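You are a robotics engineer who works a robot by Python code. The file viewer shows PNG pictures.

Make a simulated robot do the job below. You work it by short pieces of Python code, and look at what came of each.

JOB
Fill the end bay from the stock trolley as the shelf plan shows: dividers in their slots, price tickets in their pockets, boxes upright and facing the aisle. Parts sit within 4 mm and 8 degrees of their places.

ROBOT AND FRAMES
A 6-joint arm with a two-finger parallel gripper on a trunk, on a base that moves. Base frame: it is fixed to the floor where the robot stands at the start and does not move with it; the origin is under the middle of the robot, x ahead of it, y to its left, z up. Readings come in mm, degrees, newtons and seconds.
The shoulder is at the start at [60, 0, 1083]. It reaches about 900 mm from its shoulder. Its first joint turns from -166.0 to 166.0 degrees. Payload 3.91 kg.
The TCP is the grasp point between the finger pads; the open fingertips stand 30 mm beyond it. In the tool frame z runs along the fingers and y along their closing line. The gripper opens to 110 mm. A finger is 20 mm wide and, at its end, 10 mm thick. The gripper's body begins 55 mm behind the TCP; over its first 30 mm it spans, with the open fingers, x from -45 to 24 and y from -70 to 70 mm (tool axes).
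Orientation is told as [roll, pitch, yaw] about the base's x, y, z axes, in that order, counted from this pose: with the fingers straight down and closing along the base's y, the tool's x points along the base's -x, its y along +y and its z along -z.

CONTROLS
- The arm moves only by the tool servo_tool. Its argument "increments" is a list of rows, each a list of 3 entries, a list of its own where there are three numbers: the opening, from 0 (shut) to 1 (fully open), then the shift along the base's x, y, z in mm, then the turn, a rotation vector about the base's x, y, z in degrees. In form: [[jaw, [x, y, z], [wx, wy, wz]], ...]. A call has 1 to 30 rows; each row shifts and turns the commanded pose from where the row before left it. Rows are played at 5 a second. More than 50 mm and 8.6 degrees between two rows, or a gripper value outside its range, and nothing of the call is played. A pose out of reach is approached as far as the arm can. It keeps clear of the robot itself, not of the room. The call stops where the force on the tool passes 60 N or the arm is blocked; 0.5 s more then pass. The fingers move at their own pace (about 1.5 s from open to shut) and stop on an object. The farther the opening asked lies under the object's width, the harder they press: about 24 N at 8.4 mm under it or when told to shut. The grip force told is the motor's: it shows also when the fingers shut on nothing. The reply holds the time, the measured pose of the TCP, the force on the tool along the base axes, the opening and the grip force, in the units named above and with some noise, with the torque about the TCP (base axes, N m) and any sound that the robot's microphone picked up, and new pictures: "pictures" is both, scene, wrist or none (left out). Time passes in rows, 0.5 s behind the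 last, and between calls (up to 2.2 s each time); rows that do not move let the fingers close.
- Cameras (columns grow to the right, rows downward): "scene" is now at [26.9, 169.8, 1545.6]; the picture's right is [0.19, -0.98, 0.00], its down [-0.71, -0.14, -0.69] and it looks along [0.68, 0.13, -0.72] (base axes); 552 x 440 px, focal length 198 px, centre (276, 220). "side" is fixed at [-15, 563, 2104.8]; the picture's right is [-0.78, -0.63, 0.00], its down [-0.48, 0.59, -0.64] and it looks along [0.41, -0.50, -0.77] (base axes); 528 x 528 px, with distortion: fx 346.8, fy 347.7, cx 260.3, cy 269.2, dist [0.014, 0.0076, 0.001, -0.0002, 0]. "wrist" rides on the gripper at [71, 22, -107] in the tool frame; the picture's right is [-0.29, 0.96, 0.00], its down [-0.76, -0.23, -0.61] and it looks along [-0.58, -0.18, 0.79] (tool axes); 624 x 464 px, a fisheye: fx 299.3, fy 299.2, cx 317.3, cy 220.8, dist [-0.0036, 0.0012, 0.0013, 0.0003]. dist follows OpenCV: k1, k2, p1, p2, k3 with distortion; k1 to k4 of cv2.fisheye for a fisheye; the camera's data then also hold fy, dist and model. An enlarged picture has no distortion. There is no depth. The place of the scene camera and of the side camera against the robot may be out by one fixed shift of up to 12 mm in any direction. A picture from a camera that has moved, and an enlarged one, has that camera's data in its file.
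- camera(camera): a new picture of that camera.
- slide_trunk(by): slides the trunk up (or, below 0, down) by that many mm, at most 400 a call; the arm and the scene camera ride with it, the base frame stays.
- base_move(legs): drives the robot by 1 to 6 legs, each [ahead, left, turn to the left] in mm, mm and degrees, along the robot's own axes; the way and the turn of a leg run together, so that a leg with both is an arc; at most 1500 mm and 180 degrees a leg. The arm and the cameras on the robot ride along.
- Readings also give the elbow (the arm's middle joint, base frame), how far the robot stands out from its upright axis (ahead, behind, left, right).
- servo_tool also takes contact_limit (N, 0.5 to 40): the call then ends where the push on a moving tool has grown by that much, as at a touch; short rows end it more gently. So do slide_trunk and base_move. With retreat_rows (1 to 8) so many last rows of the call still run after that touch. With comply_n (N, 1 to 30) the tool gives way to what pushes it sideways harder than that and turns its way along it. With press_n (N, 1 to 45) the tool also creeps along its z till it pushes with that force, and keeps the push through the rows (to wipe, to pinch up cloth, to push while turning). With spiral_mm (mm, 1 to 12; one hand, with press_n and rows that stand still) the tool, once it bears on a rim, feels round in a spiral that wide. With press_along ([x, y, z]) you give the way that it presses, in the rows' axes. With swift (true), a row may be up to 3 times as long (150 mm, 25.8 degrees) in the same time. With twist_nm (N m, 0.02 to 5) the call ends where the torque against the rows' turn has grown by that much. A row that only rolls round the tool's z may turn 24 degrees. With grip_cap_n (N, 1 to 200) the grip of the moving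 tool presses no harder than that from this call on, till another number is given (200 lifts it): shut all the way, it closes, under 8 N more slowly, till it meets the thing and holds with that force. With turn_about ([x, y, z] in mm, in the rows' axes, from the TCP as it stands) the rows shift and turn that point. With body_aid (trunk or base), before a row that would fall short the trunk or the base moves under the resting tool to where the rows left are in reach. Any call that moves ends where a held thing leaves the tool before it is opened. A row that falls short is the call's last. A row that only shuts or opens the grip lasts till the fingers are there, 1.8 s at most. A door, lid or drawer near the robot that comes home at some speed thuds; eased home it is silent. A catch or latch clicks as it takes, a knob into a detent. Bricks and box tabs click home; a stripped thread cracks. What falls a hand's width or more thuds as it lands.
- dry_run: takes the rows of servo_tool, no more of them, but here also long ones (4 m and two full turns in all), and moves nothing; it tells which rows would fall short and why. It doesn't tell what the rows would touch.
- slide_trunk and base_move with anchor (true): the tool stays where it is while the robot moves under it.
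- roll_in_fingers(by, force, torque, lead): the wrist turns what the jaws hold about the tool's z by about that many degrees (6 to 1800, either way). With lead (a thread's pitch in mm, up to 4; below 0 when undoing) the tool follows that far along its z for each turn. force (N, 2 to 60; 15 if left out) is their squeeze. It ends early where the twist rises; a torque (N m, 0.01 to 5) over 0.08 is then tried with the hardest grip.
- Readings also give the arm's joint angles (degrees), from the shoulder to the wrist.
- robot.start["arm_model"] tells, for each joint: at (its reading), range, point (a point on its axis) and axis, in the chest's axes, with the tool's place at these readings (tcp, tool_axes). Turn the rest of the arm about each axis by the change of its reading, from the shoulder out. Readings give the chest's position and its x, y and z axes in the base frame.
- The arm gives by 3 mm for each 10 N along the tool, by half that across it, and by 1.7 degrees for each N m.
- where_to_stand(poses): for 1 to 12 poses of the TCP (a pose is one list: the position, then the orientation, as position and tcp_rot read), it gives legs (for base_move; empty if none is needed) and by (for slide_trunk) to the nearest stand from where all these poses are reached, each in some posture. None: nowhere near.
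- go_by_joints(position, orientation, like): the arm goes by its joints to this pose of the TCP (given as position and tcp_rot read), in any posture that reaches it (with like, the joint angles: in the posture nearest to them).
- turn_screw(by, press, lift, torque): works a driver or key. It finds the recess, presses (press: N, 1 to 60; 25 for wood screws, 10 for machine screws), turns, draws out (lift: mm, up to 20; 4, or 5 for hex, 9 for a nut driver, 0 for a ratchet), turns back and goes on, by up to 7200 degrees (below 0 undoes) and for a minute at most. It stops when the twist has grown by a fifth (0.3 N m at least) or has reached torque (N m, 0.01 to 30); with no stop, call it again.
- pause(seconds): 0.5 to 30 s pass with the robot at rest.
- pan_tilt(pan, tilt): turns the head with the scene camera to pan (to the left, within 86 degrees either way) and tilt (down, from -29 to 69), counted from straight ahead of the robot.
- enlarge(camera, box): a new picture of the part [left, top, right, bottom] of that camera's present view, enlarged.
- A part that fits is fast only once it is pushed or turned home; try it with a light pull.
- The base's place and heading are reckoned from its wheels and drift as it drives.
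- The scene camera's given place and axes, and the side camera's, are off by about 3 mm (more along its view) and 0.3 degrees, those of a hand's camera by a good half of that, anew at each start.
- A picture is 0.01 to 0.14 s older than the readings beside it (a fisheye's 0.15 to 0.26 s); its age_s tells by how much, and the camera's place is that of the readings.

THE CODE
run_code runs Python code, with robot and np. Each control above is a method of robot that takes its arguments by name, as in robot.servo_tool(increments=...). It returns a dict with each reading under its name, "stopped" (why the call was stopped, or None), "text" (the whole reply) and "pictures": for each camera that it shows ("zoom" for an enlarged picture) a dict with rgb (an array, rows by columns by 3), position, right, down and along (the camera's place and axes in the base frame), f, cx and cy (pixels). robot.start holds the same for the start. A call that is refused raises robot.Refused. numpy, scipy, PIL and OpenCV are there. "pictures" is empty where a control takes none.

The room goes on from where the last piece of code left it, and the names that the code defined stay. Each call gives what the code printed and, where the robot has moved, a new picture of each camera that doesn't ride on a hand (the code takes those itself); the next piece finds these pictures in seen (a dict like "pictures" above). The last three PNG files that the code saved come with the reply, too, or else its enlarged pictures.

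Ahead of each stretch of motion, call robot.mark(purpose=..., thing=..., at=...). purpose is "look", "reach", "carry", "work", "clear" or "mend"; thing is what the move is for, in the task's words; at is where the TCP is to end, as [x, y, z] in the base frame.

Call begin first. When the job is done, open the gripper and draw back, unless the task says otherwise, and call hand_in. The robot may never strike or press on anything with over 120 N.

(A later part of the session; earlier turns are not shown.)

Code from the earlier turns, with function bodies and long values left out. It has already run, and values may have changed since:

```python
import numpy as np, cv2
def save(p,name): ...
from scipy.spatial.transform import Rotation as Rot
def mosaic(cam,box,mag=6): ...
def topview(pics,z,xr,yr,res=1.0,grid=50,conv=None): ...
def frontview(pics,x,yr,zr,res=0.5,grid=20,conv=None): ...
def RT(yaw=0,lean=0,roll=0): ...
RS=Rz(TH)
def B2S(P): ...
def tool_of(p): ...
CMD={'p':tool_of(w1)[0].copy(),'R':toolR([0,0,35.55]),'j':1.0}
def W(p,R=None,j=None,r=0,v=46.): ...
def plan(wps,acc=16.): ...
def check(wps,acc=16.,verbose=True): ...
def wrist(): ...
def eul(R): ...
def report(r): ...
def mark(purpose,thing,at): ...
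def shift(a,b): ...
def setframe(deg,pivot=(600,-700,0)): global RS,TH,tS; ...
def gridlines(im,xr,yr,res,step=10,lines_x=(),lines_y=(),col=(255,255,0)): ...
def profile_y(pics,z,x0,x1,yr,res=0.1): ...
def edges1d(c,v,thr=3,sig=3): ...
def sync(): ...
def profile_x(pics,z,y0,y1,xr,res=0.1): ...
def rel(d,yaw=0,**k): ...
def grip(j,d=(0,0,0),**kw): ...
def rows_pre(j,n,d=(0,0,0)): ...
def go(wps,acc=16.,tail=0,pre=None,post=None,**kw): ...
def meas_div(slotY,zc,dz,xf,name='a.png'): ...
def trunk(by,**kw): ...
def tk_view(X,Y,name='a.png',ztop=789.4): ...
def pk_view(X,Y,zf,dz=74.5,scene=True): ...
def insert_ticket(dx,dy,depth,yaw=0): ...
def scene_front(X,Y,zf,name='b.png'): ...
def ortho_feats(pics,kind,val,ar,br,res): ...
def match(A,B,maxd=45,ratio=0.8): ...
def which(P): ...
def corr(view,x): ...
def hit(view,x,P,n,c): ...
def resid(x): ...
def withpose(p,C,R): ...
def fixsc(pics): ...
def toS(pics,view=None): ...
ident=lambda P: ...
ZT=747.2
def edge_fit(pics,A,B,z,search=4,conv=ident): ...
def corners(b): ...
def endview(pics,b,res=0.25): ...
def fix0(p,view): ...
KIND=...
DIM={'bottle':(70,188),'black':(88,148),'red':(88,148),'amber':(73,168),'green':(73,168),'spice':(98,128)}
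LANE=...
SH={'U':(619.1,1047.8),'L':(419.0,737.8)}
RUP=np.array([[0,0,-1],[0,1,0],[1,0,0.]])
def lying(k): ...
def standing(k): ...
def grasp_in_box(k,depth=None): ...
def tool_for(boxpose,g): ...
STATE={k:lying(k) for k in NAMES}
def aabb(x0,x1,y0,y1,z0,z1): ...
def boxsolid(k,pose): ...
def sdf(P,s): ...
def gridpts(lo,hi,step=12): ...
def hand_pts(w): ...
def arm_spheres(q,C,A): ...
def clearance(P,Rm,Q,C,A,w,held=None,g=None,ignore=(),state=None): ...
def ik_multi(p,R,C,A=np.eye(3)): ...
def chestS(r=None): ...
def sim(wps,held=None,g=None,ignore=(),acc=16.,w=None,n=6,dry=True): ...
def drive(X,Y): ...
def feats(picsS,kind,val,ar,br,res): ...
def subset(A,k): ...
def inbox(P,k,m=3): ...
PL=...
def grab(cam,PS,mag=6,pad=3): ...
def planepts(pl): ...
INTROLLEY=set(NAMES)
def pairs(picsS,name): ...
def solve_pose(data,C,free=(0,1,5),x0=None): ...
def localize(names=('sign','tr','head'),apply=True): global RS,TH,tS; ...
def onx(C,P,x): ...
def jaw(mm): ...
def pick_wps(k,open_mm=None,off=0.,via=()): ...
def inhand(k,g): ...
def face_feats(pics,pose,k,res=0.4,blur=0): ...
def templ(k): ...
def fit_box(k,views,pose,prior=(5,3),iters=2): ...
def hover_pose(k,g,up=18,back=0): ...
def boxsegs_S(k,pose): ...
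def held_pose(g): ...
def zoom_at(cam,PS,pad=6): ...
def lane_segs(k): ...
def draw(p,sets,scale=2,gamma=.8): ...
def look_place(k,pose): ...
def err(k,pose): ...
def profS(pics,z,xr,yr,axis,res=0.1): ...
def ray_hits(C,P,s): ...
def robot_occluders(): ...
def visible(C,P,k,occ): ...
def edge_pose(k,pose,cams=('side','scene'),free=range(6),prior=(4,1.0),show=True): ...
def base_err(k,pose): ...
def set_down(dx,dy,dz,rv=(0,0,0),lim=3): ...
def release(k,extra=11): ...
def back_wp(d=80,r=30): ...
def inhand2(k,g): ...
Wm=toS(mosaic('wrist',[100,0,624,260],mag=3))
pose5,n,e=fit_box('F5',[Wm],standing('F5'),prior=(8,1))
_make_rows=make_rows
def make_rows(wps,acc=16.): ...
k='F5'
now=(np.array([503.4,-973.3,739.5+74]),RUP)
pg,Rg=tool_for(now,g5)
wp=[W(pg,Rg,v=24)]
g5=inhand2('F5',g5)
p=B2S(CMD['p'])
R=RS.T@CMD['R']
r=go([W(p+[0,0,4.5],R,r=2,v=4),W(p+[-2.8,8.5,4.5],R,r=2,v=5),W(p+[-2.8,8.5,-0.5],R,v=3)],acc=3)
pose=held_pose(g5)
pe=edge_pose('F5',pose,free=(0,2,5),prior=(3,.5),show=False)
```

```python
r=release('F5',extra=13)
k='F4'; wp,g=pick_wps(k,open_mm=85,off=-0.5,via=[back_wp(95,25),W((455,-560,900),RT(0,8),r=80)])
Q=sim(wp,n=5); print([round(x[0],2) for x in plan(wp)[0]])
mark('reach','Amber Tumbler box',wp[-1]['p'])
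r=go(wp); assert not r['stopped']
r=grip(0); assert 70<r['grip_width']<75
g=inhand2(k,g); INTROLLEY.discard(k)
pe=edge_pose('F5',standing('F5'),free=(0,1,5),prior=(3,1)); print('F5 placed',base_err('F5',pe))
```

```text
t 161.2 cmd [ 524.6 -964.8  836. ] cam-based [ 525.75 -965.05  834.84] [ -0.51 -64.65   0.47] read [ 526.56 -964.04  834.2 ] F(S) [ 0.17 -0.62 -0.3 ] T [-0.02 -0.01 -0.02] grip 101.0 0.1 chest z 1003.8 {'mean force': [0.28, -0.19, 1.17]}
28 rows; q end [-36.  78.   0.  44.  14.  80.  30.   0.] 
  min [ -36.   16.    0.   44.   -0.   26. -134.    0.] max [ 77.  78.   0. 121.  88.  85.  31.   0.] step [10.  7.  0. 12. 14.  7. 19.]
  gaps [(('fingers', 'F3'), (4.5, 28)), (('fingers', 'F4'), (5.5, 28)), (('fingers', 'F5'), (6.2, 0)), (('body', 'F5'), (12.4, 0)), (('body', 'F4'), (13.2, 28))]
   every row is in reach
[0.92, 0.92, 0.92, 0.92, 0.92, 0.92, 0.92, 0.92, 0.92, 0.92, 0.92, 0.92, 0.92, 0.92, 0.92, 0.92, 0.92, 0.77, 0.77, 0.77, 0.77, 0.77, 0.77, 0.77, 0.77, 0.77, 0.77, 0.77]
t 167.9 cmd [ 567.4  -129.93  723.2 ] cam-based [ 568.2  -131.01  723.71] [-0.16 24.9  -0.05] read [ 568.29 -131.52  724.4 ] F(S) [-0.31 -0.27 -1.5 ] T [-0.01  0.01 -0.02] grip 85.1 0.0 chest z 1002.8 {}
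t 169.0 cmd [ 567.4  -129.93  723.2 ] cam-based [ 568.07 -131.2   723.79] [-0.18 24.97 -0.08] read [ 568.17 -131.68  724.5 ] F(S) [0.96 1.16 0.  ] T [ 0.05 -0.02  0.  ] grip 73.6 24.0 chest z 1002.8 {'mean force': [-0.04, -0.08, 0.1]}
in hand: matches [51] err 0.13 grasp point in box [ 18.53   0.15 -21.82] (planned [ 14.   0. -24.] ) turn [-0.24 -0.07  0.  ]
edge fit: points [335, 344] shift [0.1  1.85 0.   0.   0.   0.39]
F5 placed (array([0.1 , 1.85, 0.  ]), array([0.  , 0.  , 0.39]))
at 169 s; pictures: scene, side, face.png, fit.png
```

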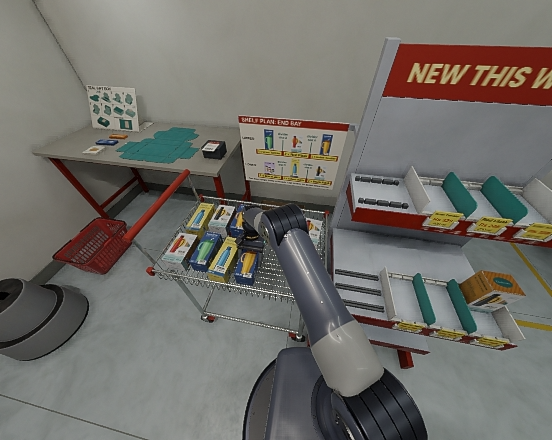

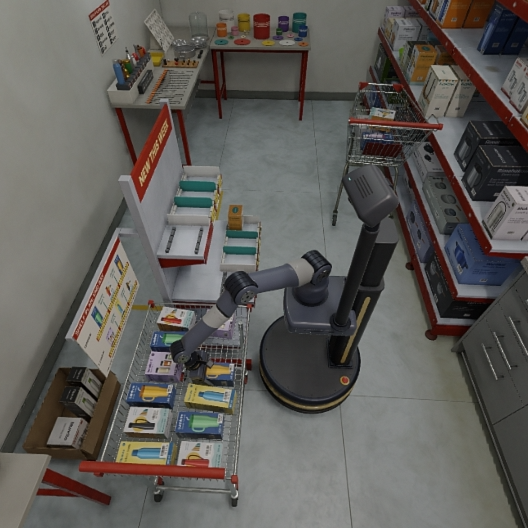

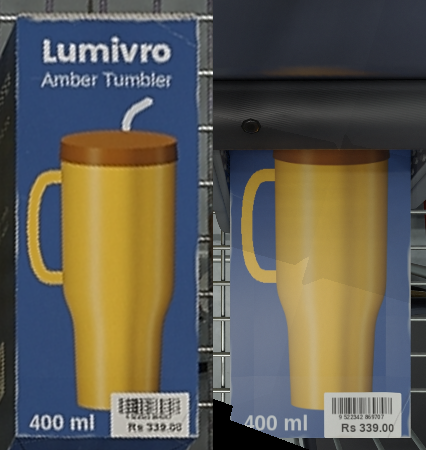

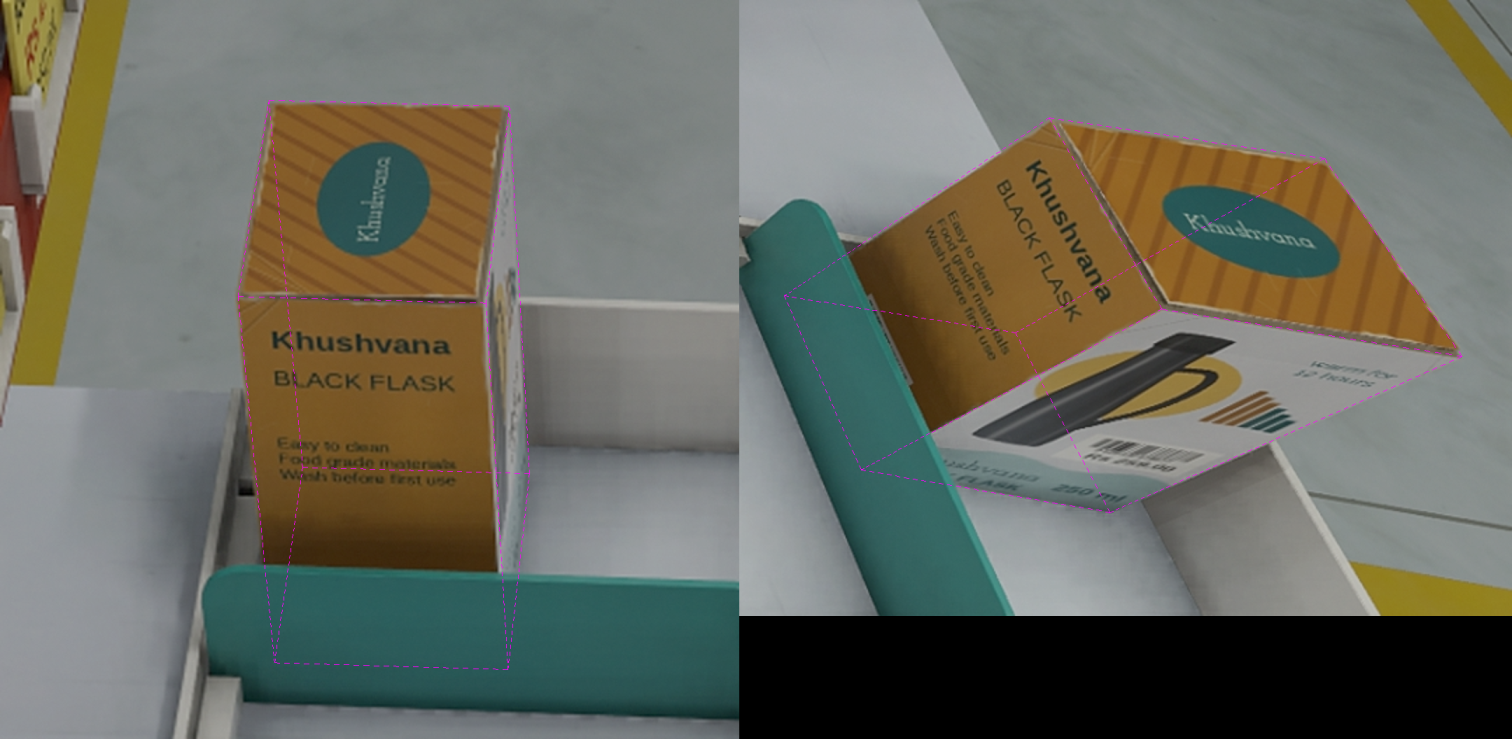

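```python
def carry_upper(k,g,dx=3.5,up=16):
    p0=B2S(CMD['p']); R0=RS.T@CMD['R']; ph,Rh=hover_pose(k,g,up=up); ph=ph+[dx,0,0]
    return [W(p0+[0,0,110],R0,r=35,v=36),W((470,-470,1010),RT(0,10),r=90),W((505,ph[1]+8,ph[2]+42),Rh,r=40),W((ph[0]-2,ph[1],ph[2]+30),Rh,r=25),W(ph,Rh,v=20)]
wp=carry_upper(k,g); Q=sim(wp,held=k,g=g,w=73,n=8); print(Q[::2,:7].round(0))
```

```text
31 rows; q end [ 51.  54.   0.  28.  55.  59. -64.   0.] 
  min [-36.  -3.   0.  25.  -1.  53. -82.   0.] max [ 68.  77.   0. 110.  63.  86.  32.   0.] step [10.  8.  0. 11.  8.  6. 12.]
  gaps [(('box', 'Ubcomb'), (5.1, 31)), (('fingers', 'F3'), (10.4, 0)), (('box', 'Ulip'), (13.2, 31)), (('box', 'Udiv2'), (15.8, 25)), (('box', 'Uboard'), (16.0, 31)), (('body', 'F3'), (18.1, 0)), (('box', 'Utick2'), (20.6, 26)), (('box', 'F3'), (21.5, 0))]
   every row is in reach
[[-36.  77.   0.  45.  14.  79.  30.]
 [-36.  74.   0.  46.  14.  81.  31.]
 [-35.  66.   0.  49.  14.  86.  32.]
 [-32.  50.   0.  70.   9.  75.  28.]
 [-27.  35.   0.  87.   5.  66.  25.]
 [-20.  21.   0. 100.   0.  61.  19.]
 [ -8.   7.   0. 108.  -1.  58.   9.]
 [  8.  -1.   0. 110.   3.  55. -10.]
 [ 27.  -3.   0. 107.  15.  53. -34.]
 [ 44.   1.   0. 101.  30.  55. -56.]
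 [ 56.   9.   0.  91.  43.  60. -72.]
 [ 64.  19.   0.  78.  54.  65. -80.]
 [ 68.  31.   0.  61.  63.  70. -81.]
 [ 60.  39.   0.  48.  61.  65. -74.]
 [ 53.  50.   0.  31.  55.  62. -64.]
 [ 51.  54.   0.  27.  55.  60. -62.]]
at 169 s; pictures: scene, side
```

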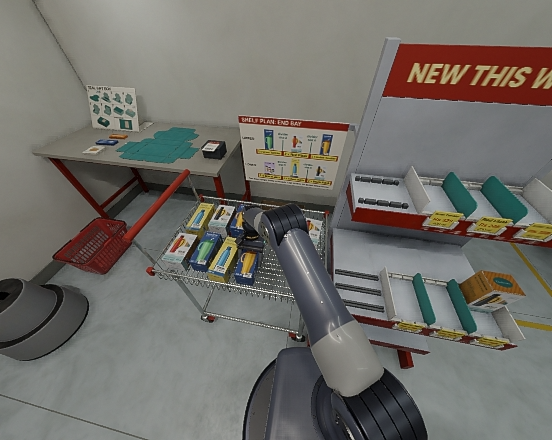

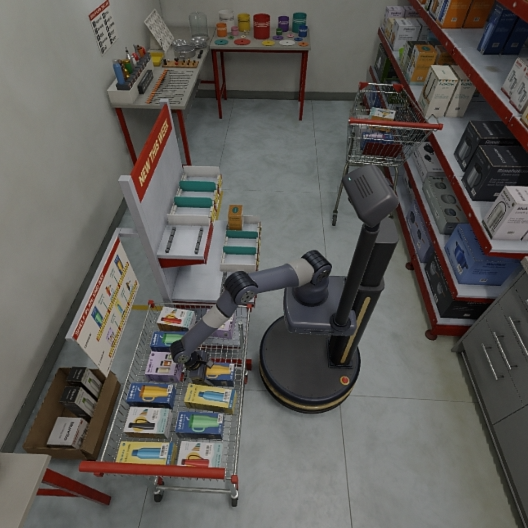

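```python
def carry_upper(k,g,dx=3.,up=16):
    p0=B2S(CMD['p']); R0=RS.T@CMD['R']; ph,Rh=hover_pose(k,g,up=up); ph=ph+[dx,0,0]
    return [W(p0+[0,0,110],R0,r=45,v=42),W((480,-470,1010),RT(0,10),r=110,v=48.5),W((515,ph[1]+6,ph[2]+46),Rh,r=65,v=48.5),W((ph[0]-2,ph[1],ph[2]+30),Rh,r=28,v=48),W(ph,Rh,v=24)]
def arrive(k,g):
    pose=held_pose(g); e0=base_err(k,pose); print('arm-based',e0)
    pe=edge_pose(k,pose,free=(0,2,4,5),prior=(3,.5)); e1=base_err(k,pe); print('edges',e1)
    s,y=LANE[KIND[k]]; xc,zf=SH[s]
    Wm=toS(mosaic('wrist',[40,0,624,200],mag=3)); print('wrist camera at',Wm[0]['position'])
    save(np.vstack([frontview(Wm,xc+158,(y-150,y+190),(zf-20,zf+75),res=0.3,grid=10,conv=ident),topview(Wm,zf+60,(xc+20,xc+190),(y-150,y+190),res=0.3,grid=10,conv=ident)]),'a.png')
    return e0,e1
wp=carry_upper(k,g); Q=sim(wp,held=k,g=g,w=73,n=8,acc=19)
assert len(plan(wp,19)[0])<=29
mark('carry','Amber Tumbler box to the rear of the upper right lane',wp[-1]['p']-[0,0,16])
r=go(wp,tail=1,acc=19); assert not r['stopped']
e0,e1=arrive(k,g)
```

```text
29 rows; q end [ 51.  54.   0.  28.  55.  59. -64.   0.] 
  min [-36.  -1.   0.  26.  -1.  53. -80.   0.] max [ 66.  77.   0. 109.  62.  85.  31.   0.] step [ 9.  9.  0. 11.  8.  6. 12.]
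  gaps [(('box', 'Ubcomb'), (5.4, 29)), (('fingers', 'F3'), (10.4, 0)), (('box', 'Ulip'), (13.7, 29)), (('box', 'Uboard'), (16.0, 29)), (('box', 'Udiv2'), (17.8, 24)), (('body', 'F3'), (18.1, 0)), (('box', 'F3'), (21.5, 0)), (('box', 'Utick2'), (21.6, 25))]
   every row is in reach
t 175.9 cmd [ 722.22 -965.3  1166.33] cam-based [ 723.91 -966.71 1165.95] [  0.01 -64.78  -0.26] read [ 723.92 -964.99 1166.3 ] F(S) [ 1.37 -0.49 -1.9 ] T [ 0.02 -0.03 -0.01] grip 73.6 24.2 chest z 1003.8 {}
arm-based (array([ 4.3 , -1.47, 15.57]), array([ 0.  ,  0.22, -0.25]))
edge fit: points [306, 157] shift [-4.54  0.   -3.43  0.   -0.08  0.33]
edges (array([-0.12, -1.47, 12.14]), array([0.  , 0.14, 0.08]))
wrist camera at [ 596.96 -944.15 1147.3 ]
at 176 s; pictures: scene, side, fit.png, a.png
```

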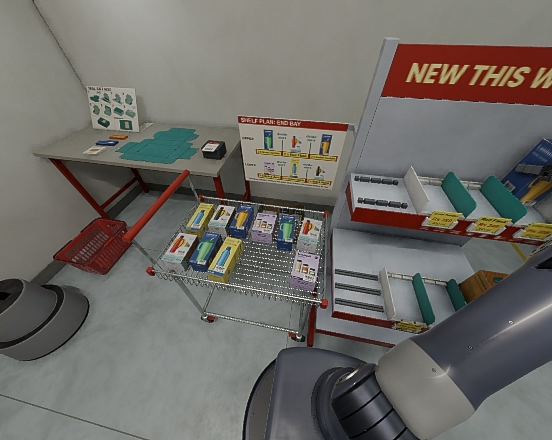

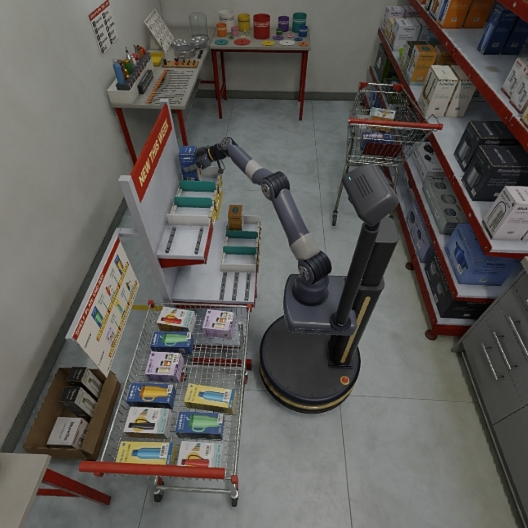

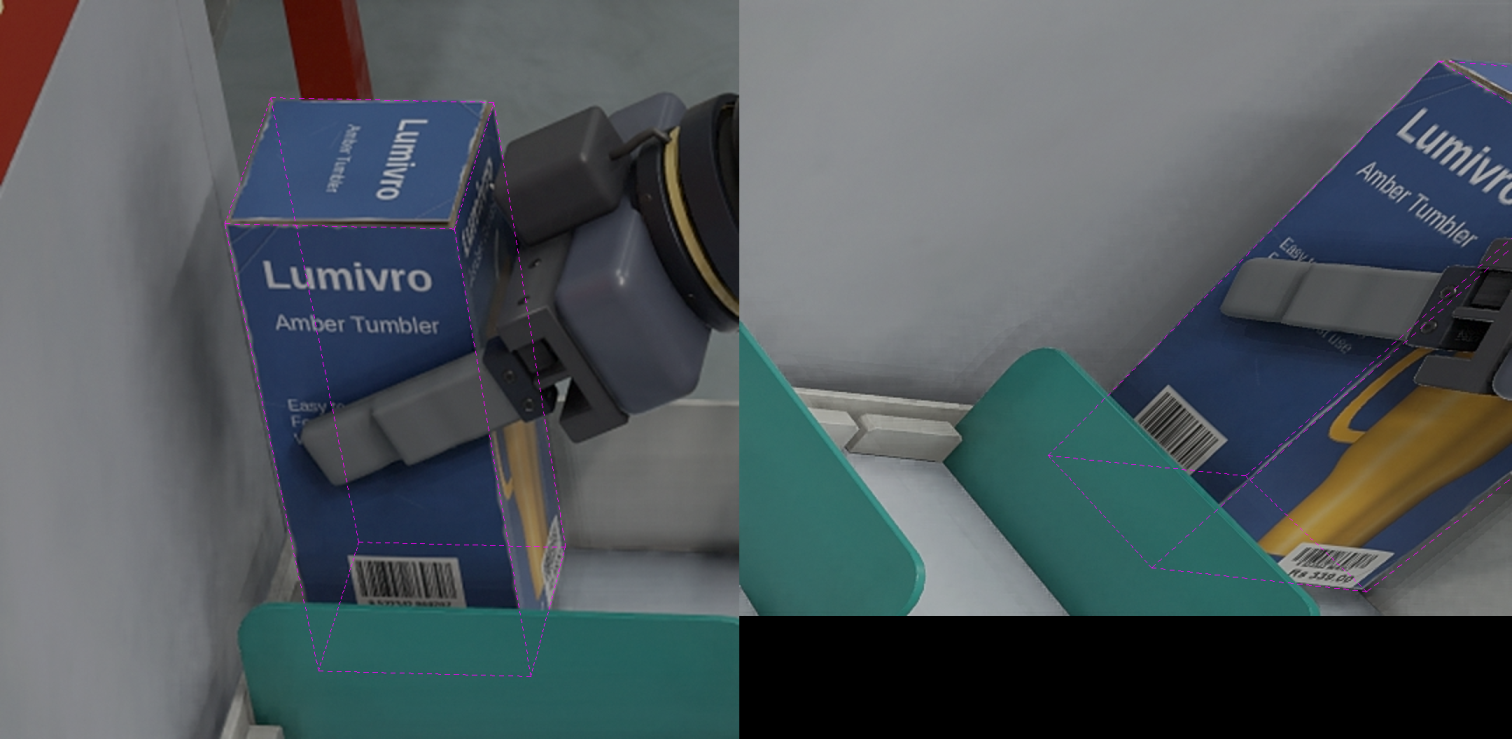

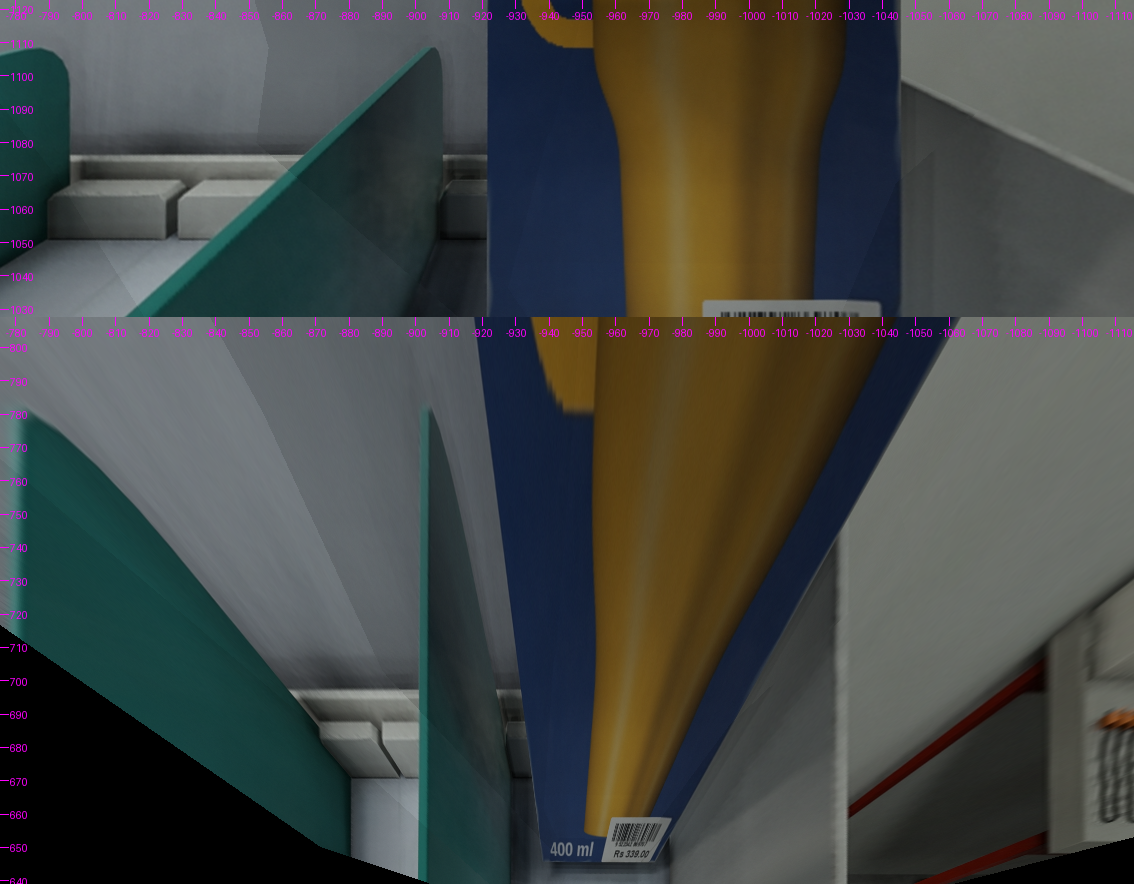

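```python
r=set_down(0.1,1.6,19)
pose=held_pose(g); print('arm-based',base_err(k,pose))
pe=edge_pose(k,pose,free=(0,2,4,5),prior=(3,.5)); print('edges',base_err(k,pe))
```

```text
stopped: stopped in row 6: the force on the tool changed by as much as was asked; the commanded pose now lies on the row's line, as far along as the tool got
t 177.7 cmd [ 722.32 -963.7  1151.4 ] cam-based [ 724.11 -964.43 1151.4 ] [ -0.31 -65.01   0.12] read [ 723.1  -963.91 1153.2 ] F(S) [ 0.29 -0.45 -0.5 ] T [-0.06 -0.1   0.02] grip 73.6 23.9 chest z 1003.7 {}
arm-based (array([4.9 , 0.59, 1.08]), array([-0.13, -0.01, -0.17]))
edge fit: points [279, 164] shift [-4.88  0.   -3.06  0.   -0.15  0.37]
edges (array([ 0.25,  0.59, -1.98]), array([-0.13, -0.16,  0.2 ]))
at 178 s; pictures: scene, side, fit.png
```

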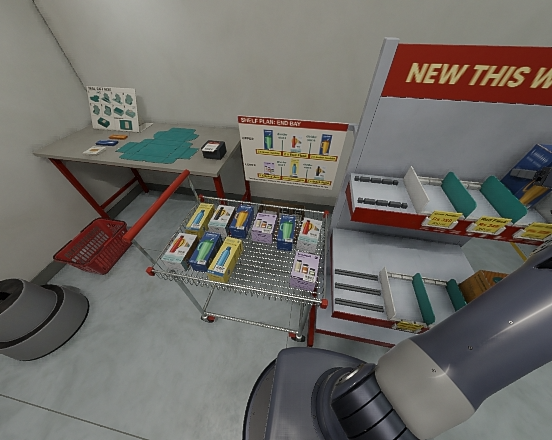

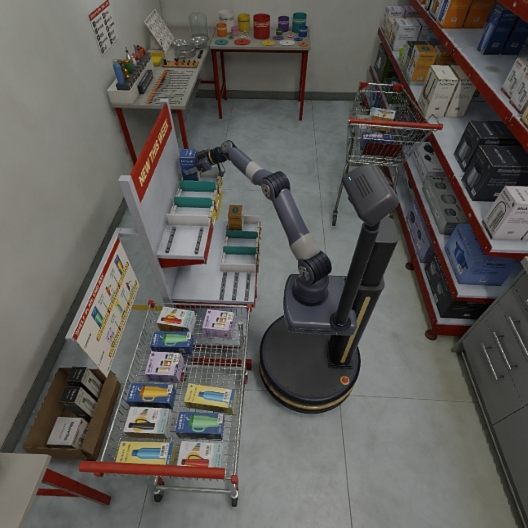

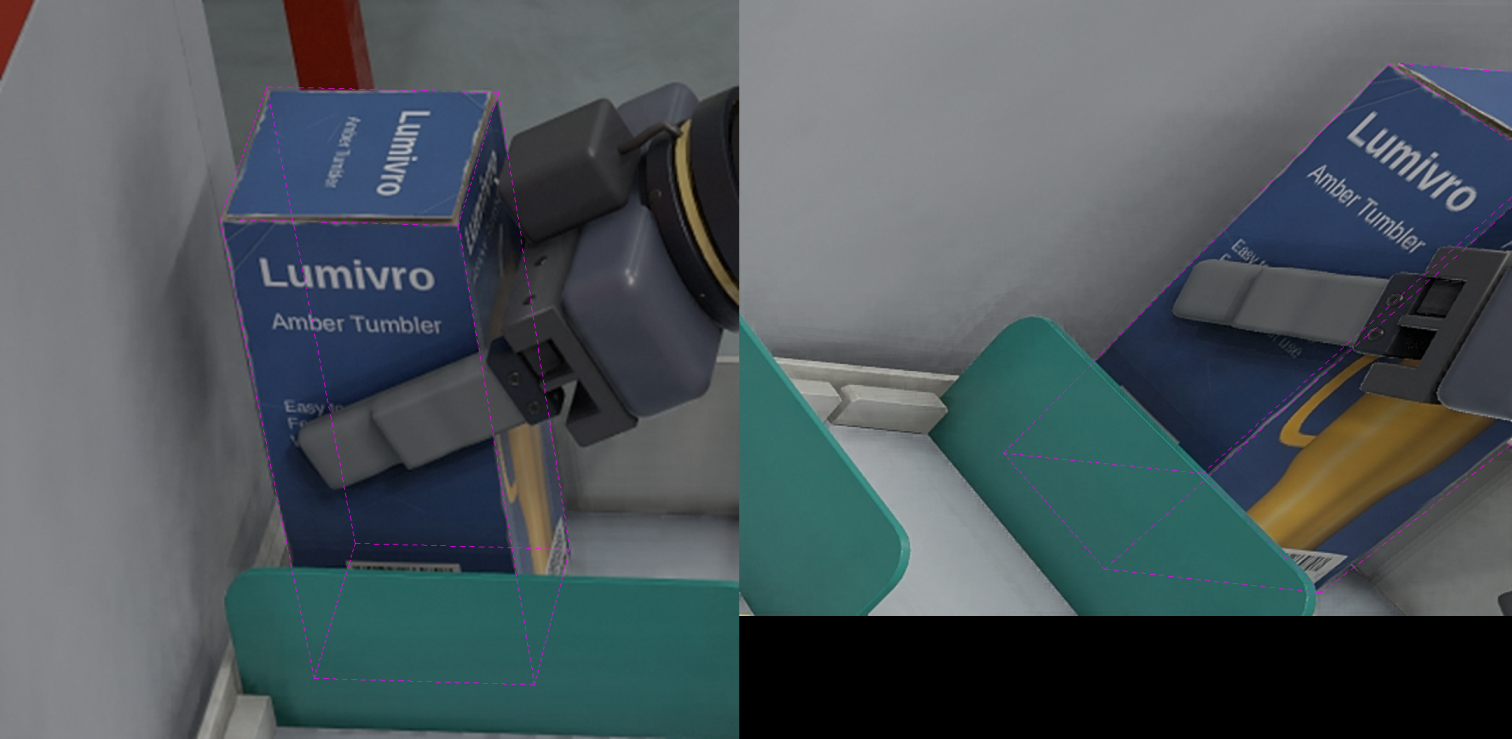

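```python
r=release(k,extra=14)
wp=[back_wp(100,35),W((500,-860,1170),RT(0,48),r=90),W((480,-535,885),RT(-3,-8),j=1.0)]
sim(wp); mark('reach','Spice Jars box',tool_for(lying('F6'),grasp_in_box('F6'))[0])
r=go(wp); assert not r['stopped']
pe=edge_pose('F4',standing('F4'),free=(0,1,5),prior=(3,1),show=False); print('F4 placed',base_err('F4',pe))
r=drive(90,-322); report(r)
pics,data=localize()
wp_=grab('wrist',planepts(PL['tr']),mag=3); dw={'tr':pairs(wp_,'tr')}; print(len(dw['tr'][0]),solve_pose(dw,wp_[0]['position'],free=(0,1,2,5)))
save(topview(wp_,ZT,(440,880),(-460,235),res=0.7,conv=ident),'b.png')
```

```text
t 178.2 cmd [ 722.32 -963.7  1151.4 ] cam-based [ 723.77 -964.6  1151.57] [ -0.25 -65.     0.05] read [ 722.68 -963.97 1153.4 ] F(S) [-0.14 -0.02 -0.4 ] T [ 0.03 -0.03  0.01] grip 87.7 0.0 chest z 1003.8 {'mean force': [0.13, 0.06, 0.0]}
19 rows; q end [  7.  27.   0. 107.  -1.  54.  -4.   0.] 
  min [  7.  10.   0.  33.  -1.  53. -74.   0.] max [ 60.  53.   0. 107.  59.  65.  -4.   0.] step [6. 6. 0. 9. 7. 3. 9.]
  gaps [(('fingers', 'F4'), (5.4, 3)), (('body', 'F4'), (12.5, 0)), (('fingers', 'Udiv3'), (20.2, 0)), (('camera', 'Udiv2'), (22.7, 0)), (('fingers', 'Udiv2'), (23.1, 0)), (('camera', 'Utick2'), (25.2, 0))]
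   every row is in reach
t 183.1 cmd [ 480. -535.  885.] cam-based [ 480.27 -534.63  884.71] [-0.16  7.91 -2.87] read [ 481.05 -535.04  884.8 ] F(S) [-0.1  0.2 -0.3] T [0.01 0.01 0.  ] grip 109.9 0.0 chest z 1003.8 {}
edge fit: points [340] shift [-0.52  2.84  0.    0.    0.    0.09]
F4 placed (array([-0.52,  2.84,  0.  ]), array([0.  , 0.  , 0.09]))
t 184.8 cmd [ 479.04 -372.91  884.6 ] cam-based [ 479.04 -372.91  884.6 ] [-0.21  7.93 -2.9 ] read [ 479.65 -370.45  886.4 ] F(S) [-0.08  0.06  1.4 ] T [ 0.01 -0.01  0.03] grip 109.9 0.1 chest z 1003.9 {}
matches {'sign': 807, 'tr': 1050, 'head': 36} planar [-0.63  0.54  0.    0.    0.    0.11] 0.07 6dof [-0.61  0.66  0.47 -0.    0.02  0.11] 0.06
base now at [  87.96 -323.96 1003.9 ] heading -0.1890080832309168
279 (array([ 1.7 ,  0.42,  3.03,  0.  ,  0.  , -0.15]), np.float64(0.18281821265082288))
at 185 s; pictures: scene, side, b.png
```

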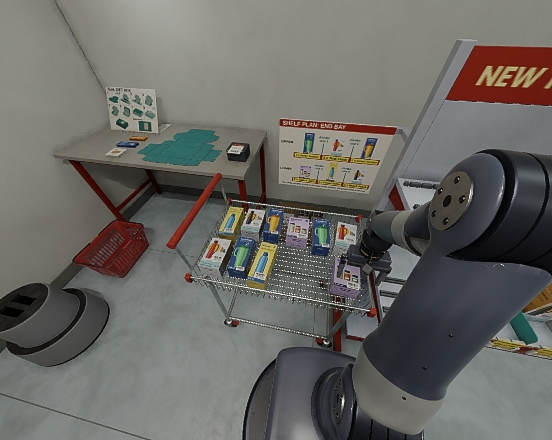

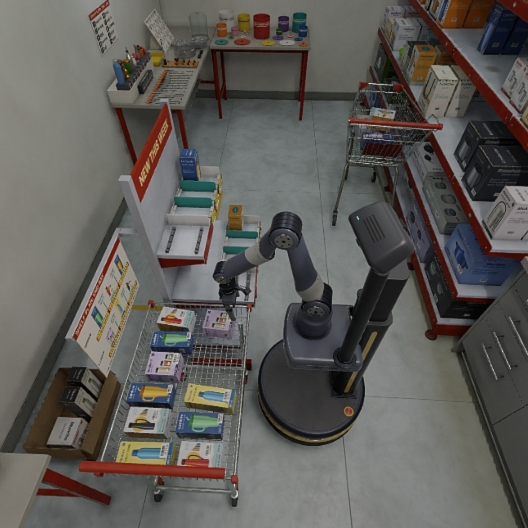

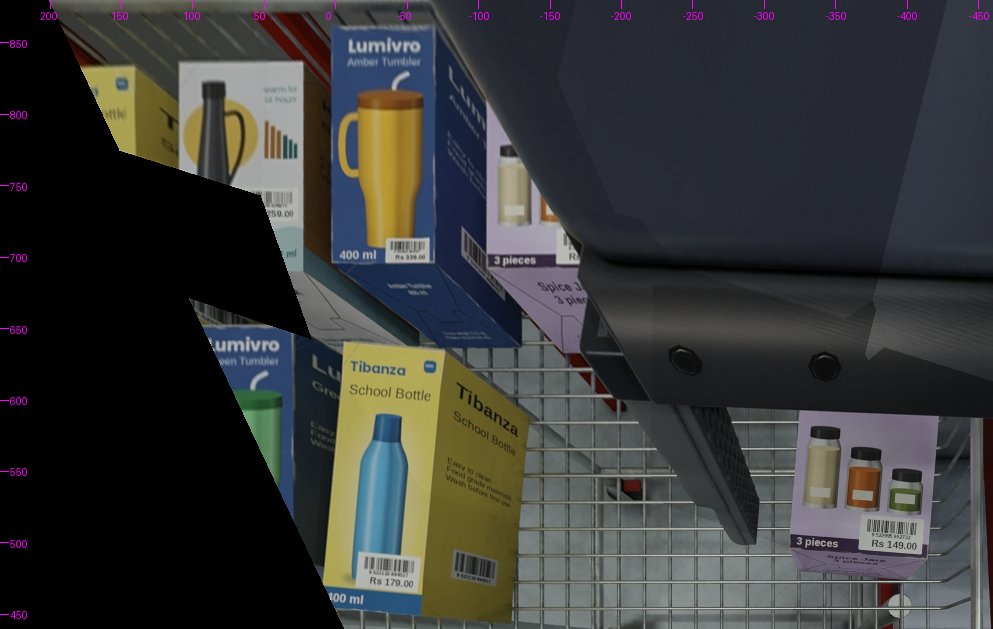

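```python
k='F6'; g=grasp_in_box(k); pg,Rg=tool_for(lying(k),g); pg=pg+[-2,1.5,0]
wp=[W(pg+[6,0,68],Rg,j=1.0)]; sim(wp)
r=go(wp,tail=1); assert not r['stopped']
def see_box(k):
    Wd_,H=DIM[KIND[k]]; pose=lying(k); pts=np.array([[a,b,0] for a in(-H/2,0,H/2+20) for b in(-Wd_/2-40,0,Wd_/2+40)])@pose[1].T+pose[0]
    pics=grab('wrist',pts,mag=3); pf,n,e=fit_box(k,[pics],pose,prior=(5,0.2))
    print('box in wrist frame: shift',pf[0]-pose[0],'turn',Rot.from_matrix(pf[1]@pose[1].T).as_rotvec(degrees=True),n,e)
    c=pf[0]; save(topview(pics,c[2],(c[0]-H/2-10,c[0]+H/2+20),(c[1]-95,c[1]+95),res=0.2,grid=10,conv=ident),'a.png')
    pt,Rt=tool_of(wrist()); pt=B2S(pt); print('tcp in box axes',pf[1].T@(pt-pf[0]),'turn',Rot.from_matrix(pf[1].T@RS.T@Rt@grasp_in_box(k)[1].T).as_rotvec(degrees=True))
    return pf,pt
pf,pt=see_box(k)
```

```text
7 rows; q end [ 6. 59.  0. 72. -1. 74. -1.  0.] 
  min [ 6. 27.  0. 72. -1. 54. -4.  0.] max [  7.  59.   0. 106.  -1.  74.  -1.   0.] step [0. 8. 0. 9. 0. 5. 1.]
  gaps [(('fingers', 'F6'), (13.3, 7)), (('fingers', 'rimR'), (13.4, 7)), (('arm', 'bracket1'), (45.4, 7)), (('arm', 'bracket2'), (45.6, 7)), (('fingers', 'Lboard'), (48.0, 7)), (('arm', 'Uboard'), (51.5, 4))]
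   every row is in reach
t 186.6 cmd [ 589.48 -370.83  791.2 ] cam-based [ 591.51 -369.62  790.59] [ 0.22 24.85 -4.25] read [ 591.51 -370.79  790.7 ] F(S) [ 0.37 -0.51 -1.4 ] T [ 0.   -0.03  0.03] grip 109.9 0.1 chest z 1003.9 {}
box in wrist frame: shift [-2.17  0.69 -1.28] turn [ 0.36 -0.09  0.04] [232] 0.13
tcp in box axes [34.06  2.93 44.62] turn [-0.16 -0.1   0.19]
at 187 s; pictures: scene, side, face.png, a.png
```

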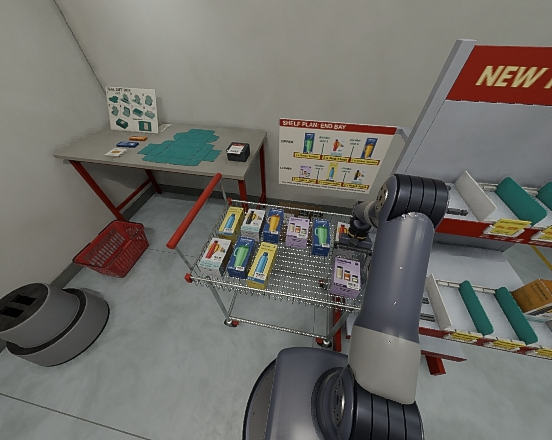

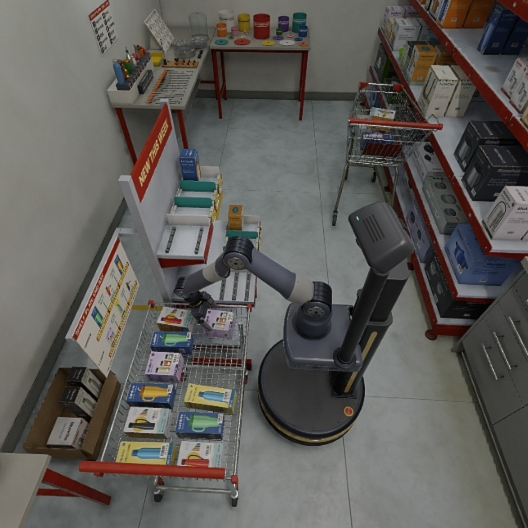

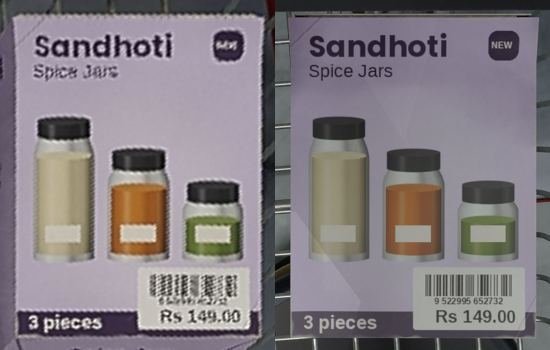

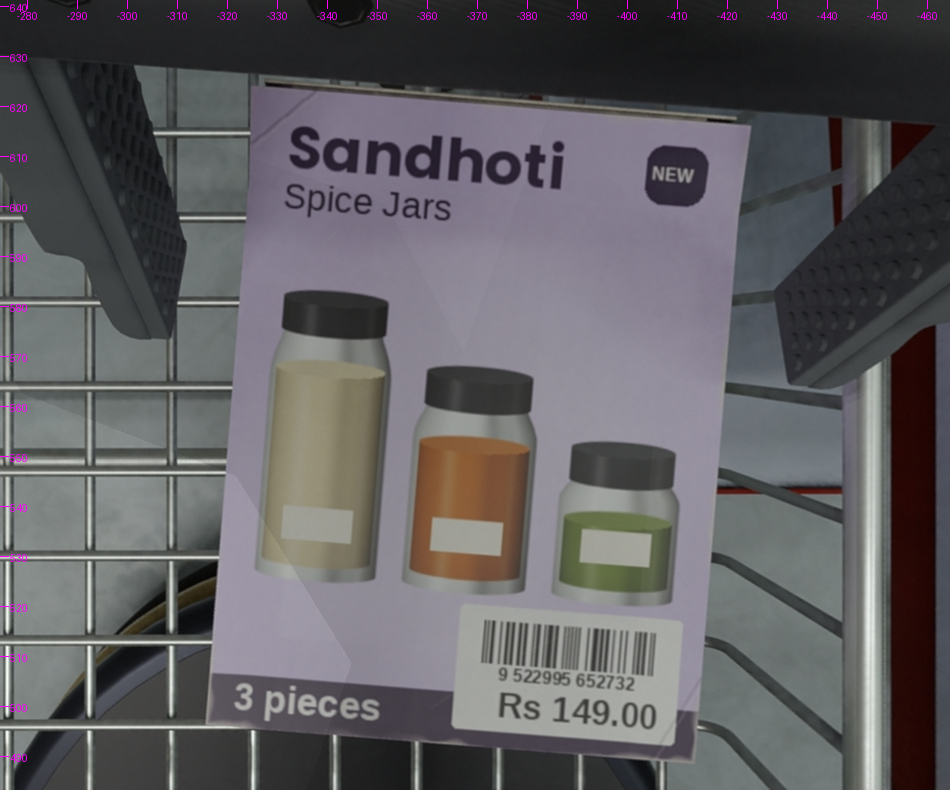

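```python
d=pf[1]@np.array([26.5-34.06,3.6-2.93,-24-44.62]); p=B2S(CMD['p']); R=RS.T@CMD['R']
r=go([W(p+[d[0]*.6,d[1]-0.3,-14],R,r=6,v=10),W(p+d,R,v=10)],acc=10,contact_limit=5); assert not r['stopped']
r=grip(0); assert 95<r['grip_width']<100
g=inhand2(k,g); INTROLLEY.discard(k)
def carry_lower(k,g,dx=3.,up=16,xmid=450,zmid=None):
    p0=B2S(CMD['p']); R0=RS.T@CMD['R']; ph,Rh=hover_pose(k,g,up=up); ph=ph+[dx,0,0]; zm=zmid or ph[2]+85
    return [W(p0+[0,0,110],R0,r=40,v=40),W((470,(p0[1]+ph[1])/2+40,zm-10),RT(0,12),r=80),W((xmid,ph[1]+8,zm),Rh,r=50),W((ph[0]-3,ph[1],ph[2]+58),Rh,r=28),W(ph,Rh,v=24)]
wp=carry_lower(k,g); Q=sim(wp,held=k,g=g,w=98,n=8); print(Q[::2,:7].round(0))
```

```text
t 189.8 cmd [ 582.1  -369.13  722.58] cam-based [ 583.8  -367.74  722.53] [ 0.15 24.82 -4.22] read [ 584.01 -366.66  722.9 ] F(S) [-1.73  0.5  -0.5 ] T [-0.01 -0.03  0.  ] grip 109.9 0.1 chest z 1003.6 {}
t 191.3 cmd [ 582.1  -369.13  722.58] cam-based [ 583.44 -367.74  722.79] [-0.03 24.83 -4.67] read [ 583.43 -366.61  723.1 ] F(S) [0.35 0.49 1.2 ] T [ 0.04 -0.02 -0.02] grip 97.9 23.9 chest z 1003.6 {'mean force': [-0.13, -0.14, -0.04]}
in hand: matches [154] err 0.18 grasp point in box [ 27.43   0.26 -21.76] (planned [ 26.   0. -24.] ) turn [-0.88 -1.07 -0.02]
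20 rows; q end [  65.   56.    0.   91.   97.   56. -144.    0.] 
  min [   5.   20.    0.   72.   -2.   34. -144.    0.] max [ 71.  66.   0. 112.  97.  74.  -1.   0.] step [ 8.  8.  0.  9. 15.  9. 19.]
  gaps [(('box', 'Lbcomb'), (5.4, 20)), (('box', 'Ldiv1'), (9.5, 18)), (('box', 'Ldiv0'), (10.0, 20)), (('fingers', 'rimR'), (10.7, 0)), (('box', 'Llip'), (13.7, 20)), (('box', 'Lboard'), (16.0, 20)), (('arm', 'bracket1'), (16.2, 5)), (('arm', 'Ufascia'), (19.8, 6))]
   every row is in reach
[[   5.   66.    0.   72.   -0.   67.   -1.]
 [   5.   62.    0.   73.   -0.   70.   -1.]
 [   6.   52.    0.   77.   -1.   74.   -2.]
 [  15.   36.    0.   94.   -2.   58.  -11.]
 [  28.   23.    0.  107.    5.   43.  -31.]
 [  43.   20.    0.  112.   29.   35.  -65.]
 [  56.   25.    0.  111.   58.   37. -102.]
 [  68.   34.    0.  105.   78.   50. -127.]
 [  68.   45.    0.   96.   90.   57. -136.]
 [  65.   52.    0.   92.   95.   55. -140.]
 [  65.   56.    0.   91.   97.   56. -144.]]
at 191 s; pictures: scene, side, face.png
```

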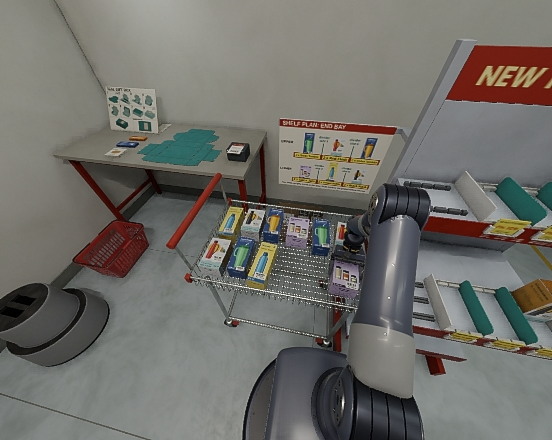

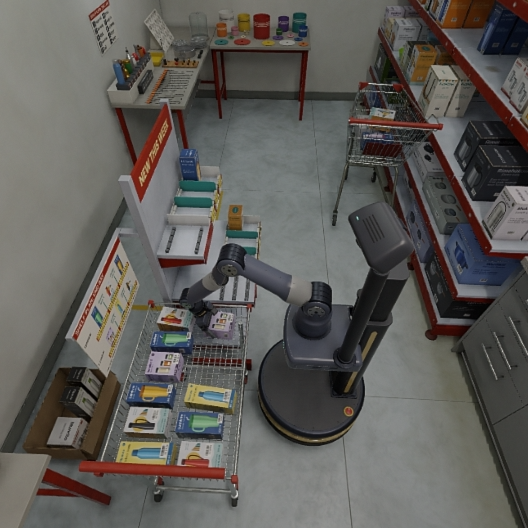

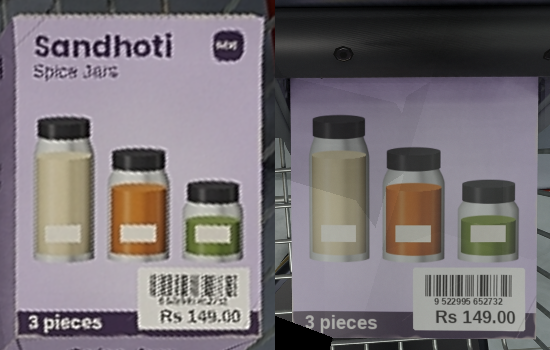

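```python
wp=carry_lower(k,g); wp[1]=W((455,-440,910),RT(0,5),r=70)
Q=sim(wp,held=k,g=g,w=98,n=8)
mark('carry','Spice Jars box to the rear of the lower left lane',wp[-1]['p']-[0,0,16])
r=go(wp,tail=1); assert not r['stopped']
e0,e1=arrive(k,g)
```

```text
20 rows; q end [  65.   56.    0.   91.   97.   56. -144.    0.] 
  min [   5.   16.    0.   72.   -1.   32. -144.    0.] max [ 71.  66.   0. 117.  97.  74.  -1.   0.] step [ 9. 10.  0. 11. 15.  9. 19.]
  gaps [(('box', 'Lbcomb'), (5.4, 20)), (('box', 'Ldiv1'), (9.5, 18)), (('box', 'Ldiv0'), (10.0, 20)), (('fingers', 'rimR'), (10.7, 0)), (('box', 'Llip'), (13.7, 20)), (('box', 'Lboard'), (16.0, 20)), (('box', 'Lrails'), (20.5, 20)), (('fingers', 'Ldiv0'), (22.7, 20))]
   every row is in reach
t 196.4 cmd [ 522.06 -724.5   845.23] cam-based [ 522.1  -724.27  844.92] [ -0.05 -64.9   -0.11] read [ 523.29 -724.21  845.2 ] F(S) [ 0.49  0.51 -3.1 ] T [ 0.03  0.   -0.03] grip 97.9 23.8 chest z 1002.7 {}
arm-based (array([ 2.88,  0.16, 15.67]), array([-0.02,  0.1 , -0.15]))
edge fit: points [289, 221] shift [-4.74  0.    0.91  0.    0.5   0.19]
edges (array([-2.42,  0.16, 16.58]), array([-0.02,  0.6 ,  0.04]))
wrist camera at [ 395.14 -701.95  826.  ]
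at 196 s; pictures: scene, side, fit.png, a.png
```

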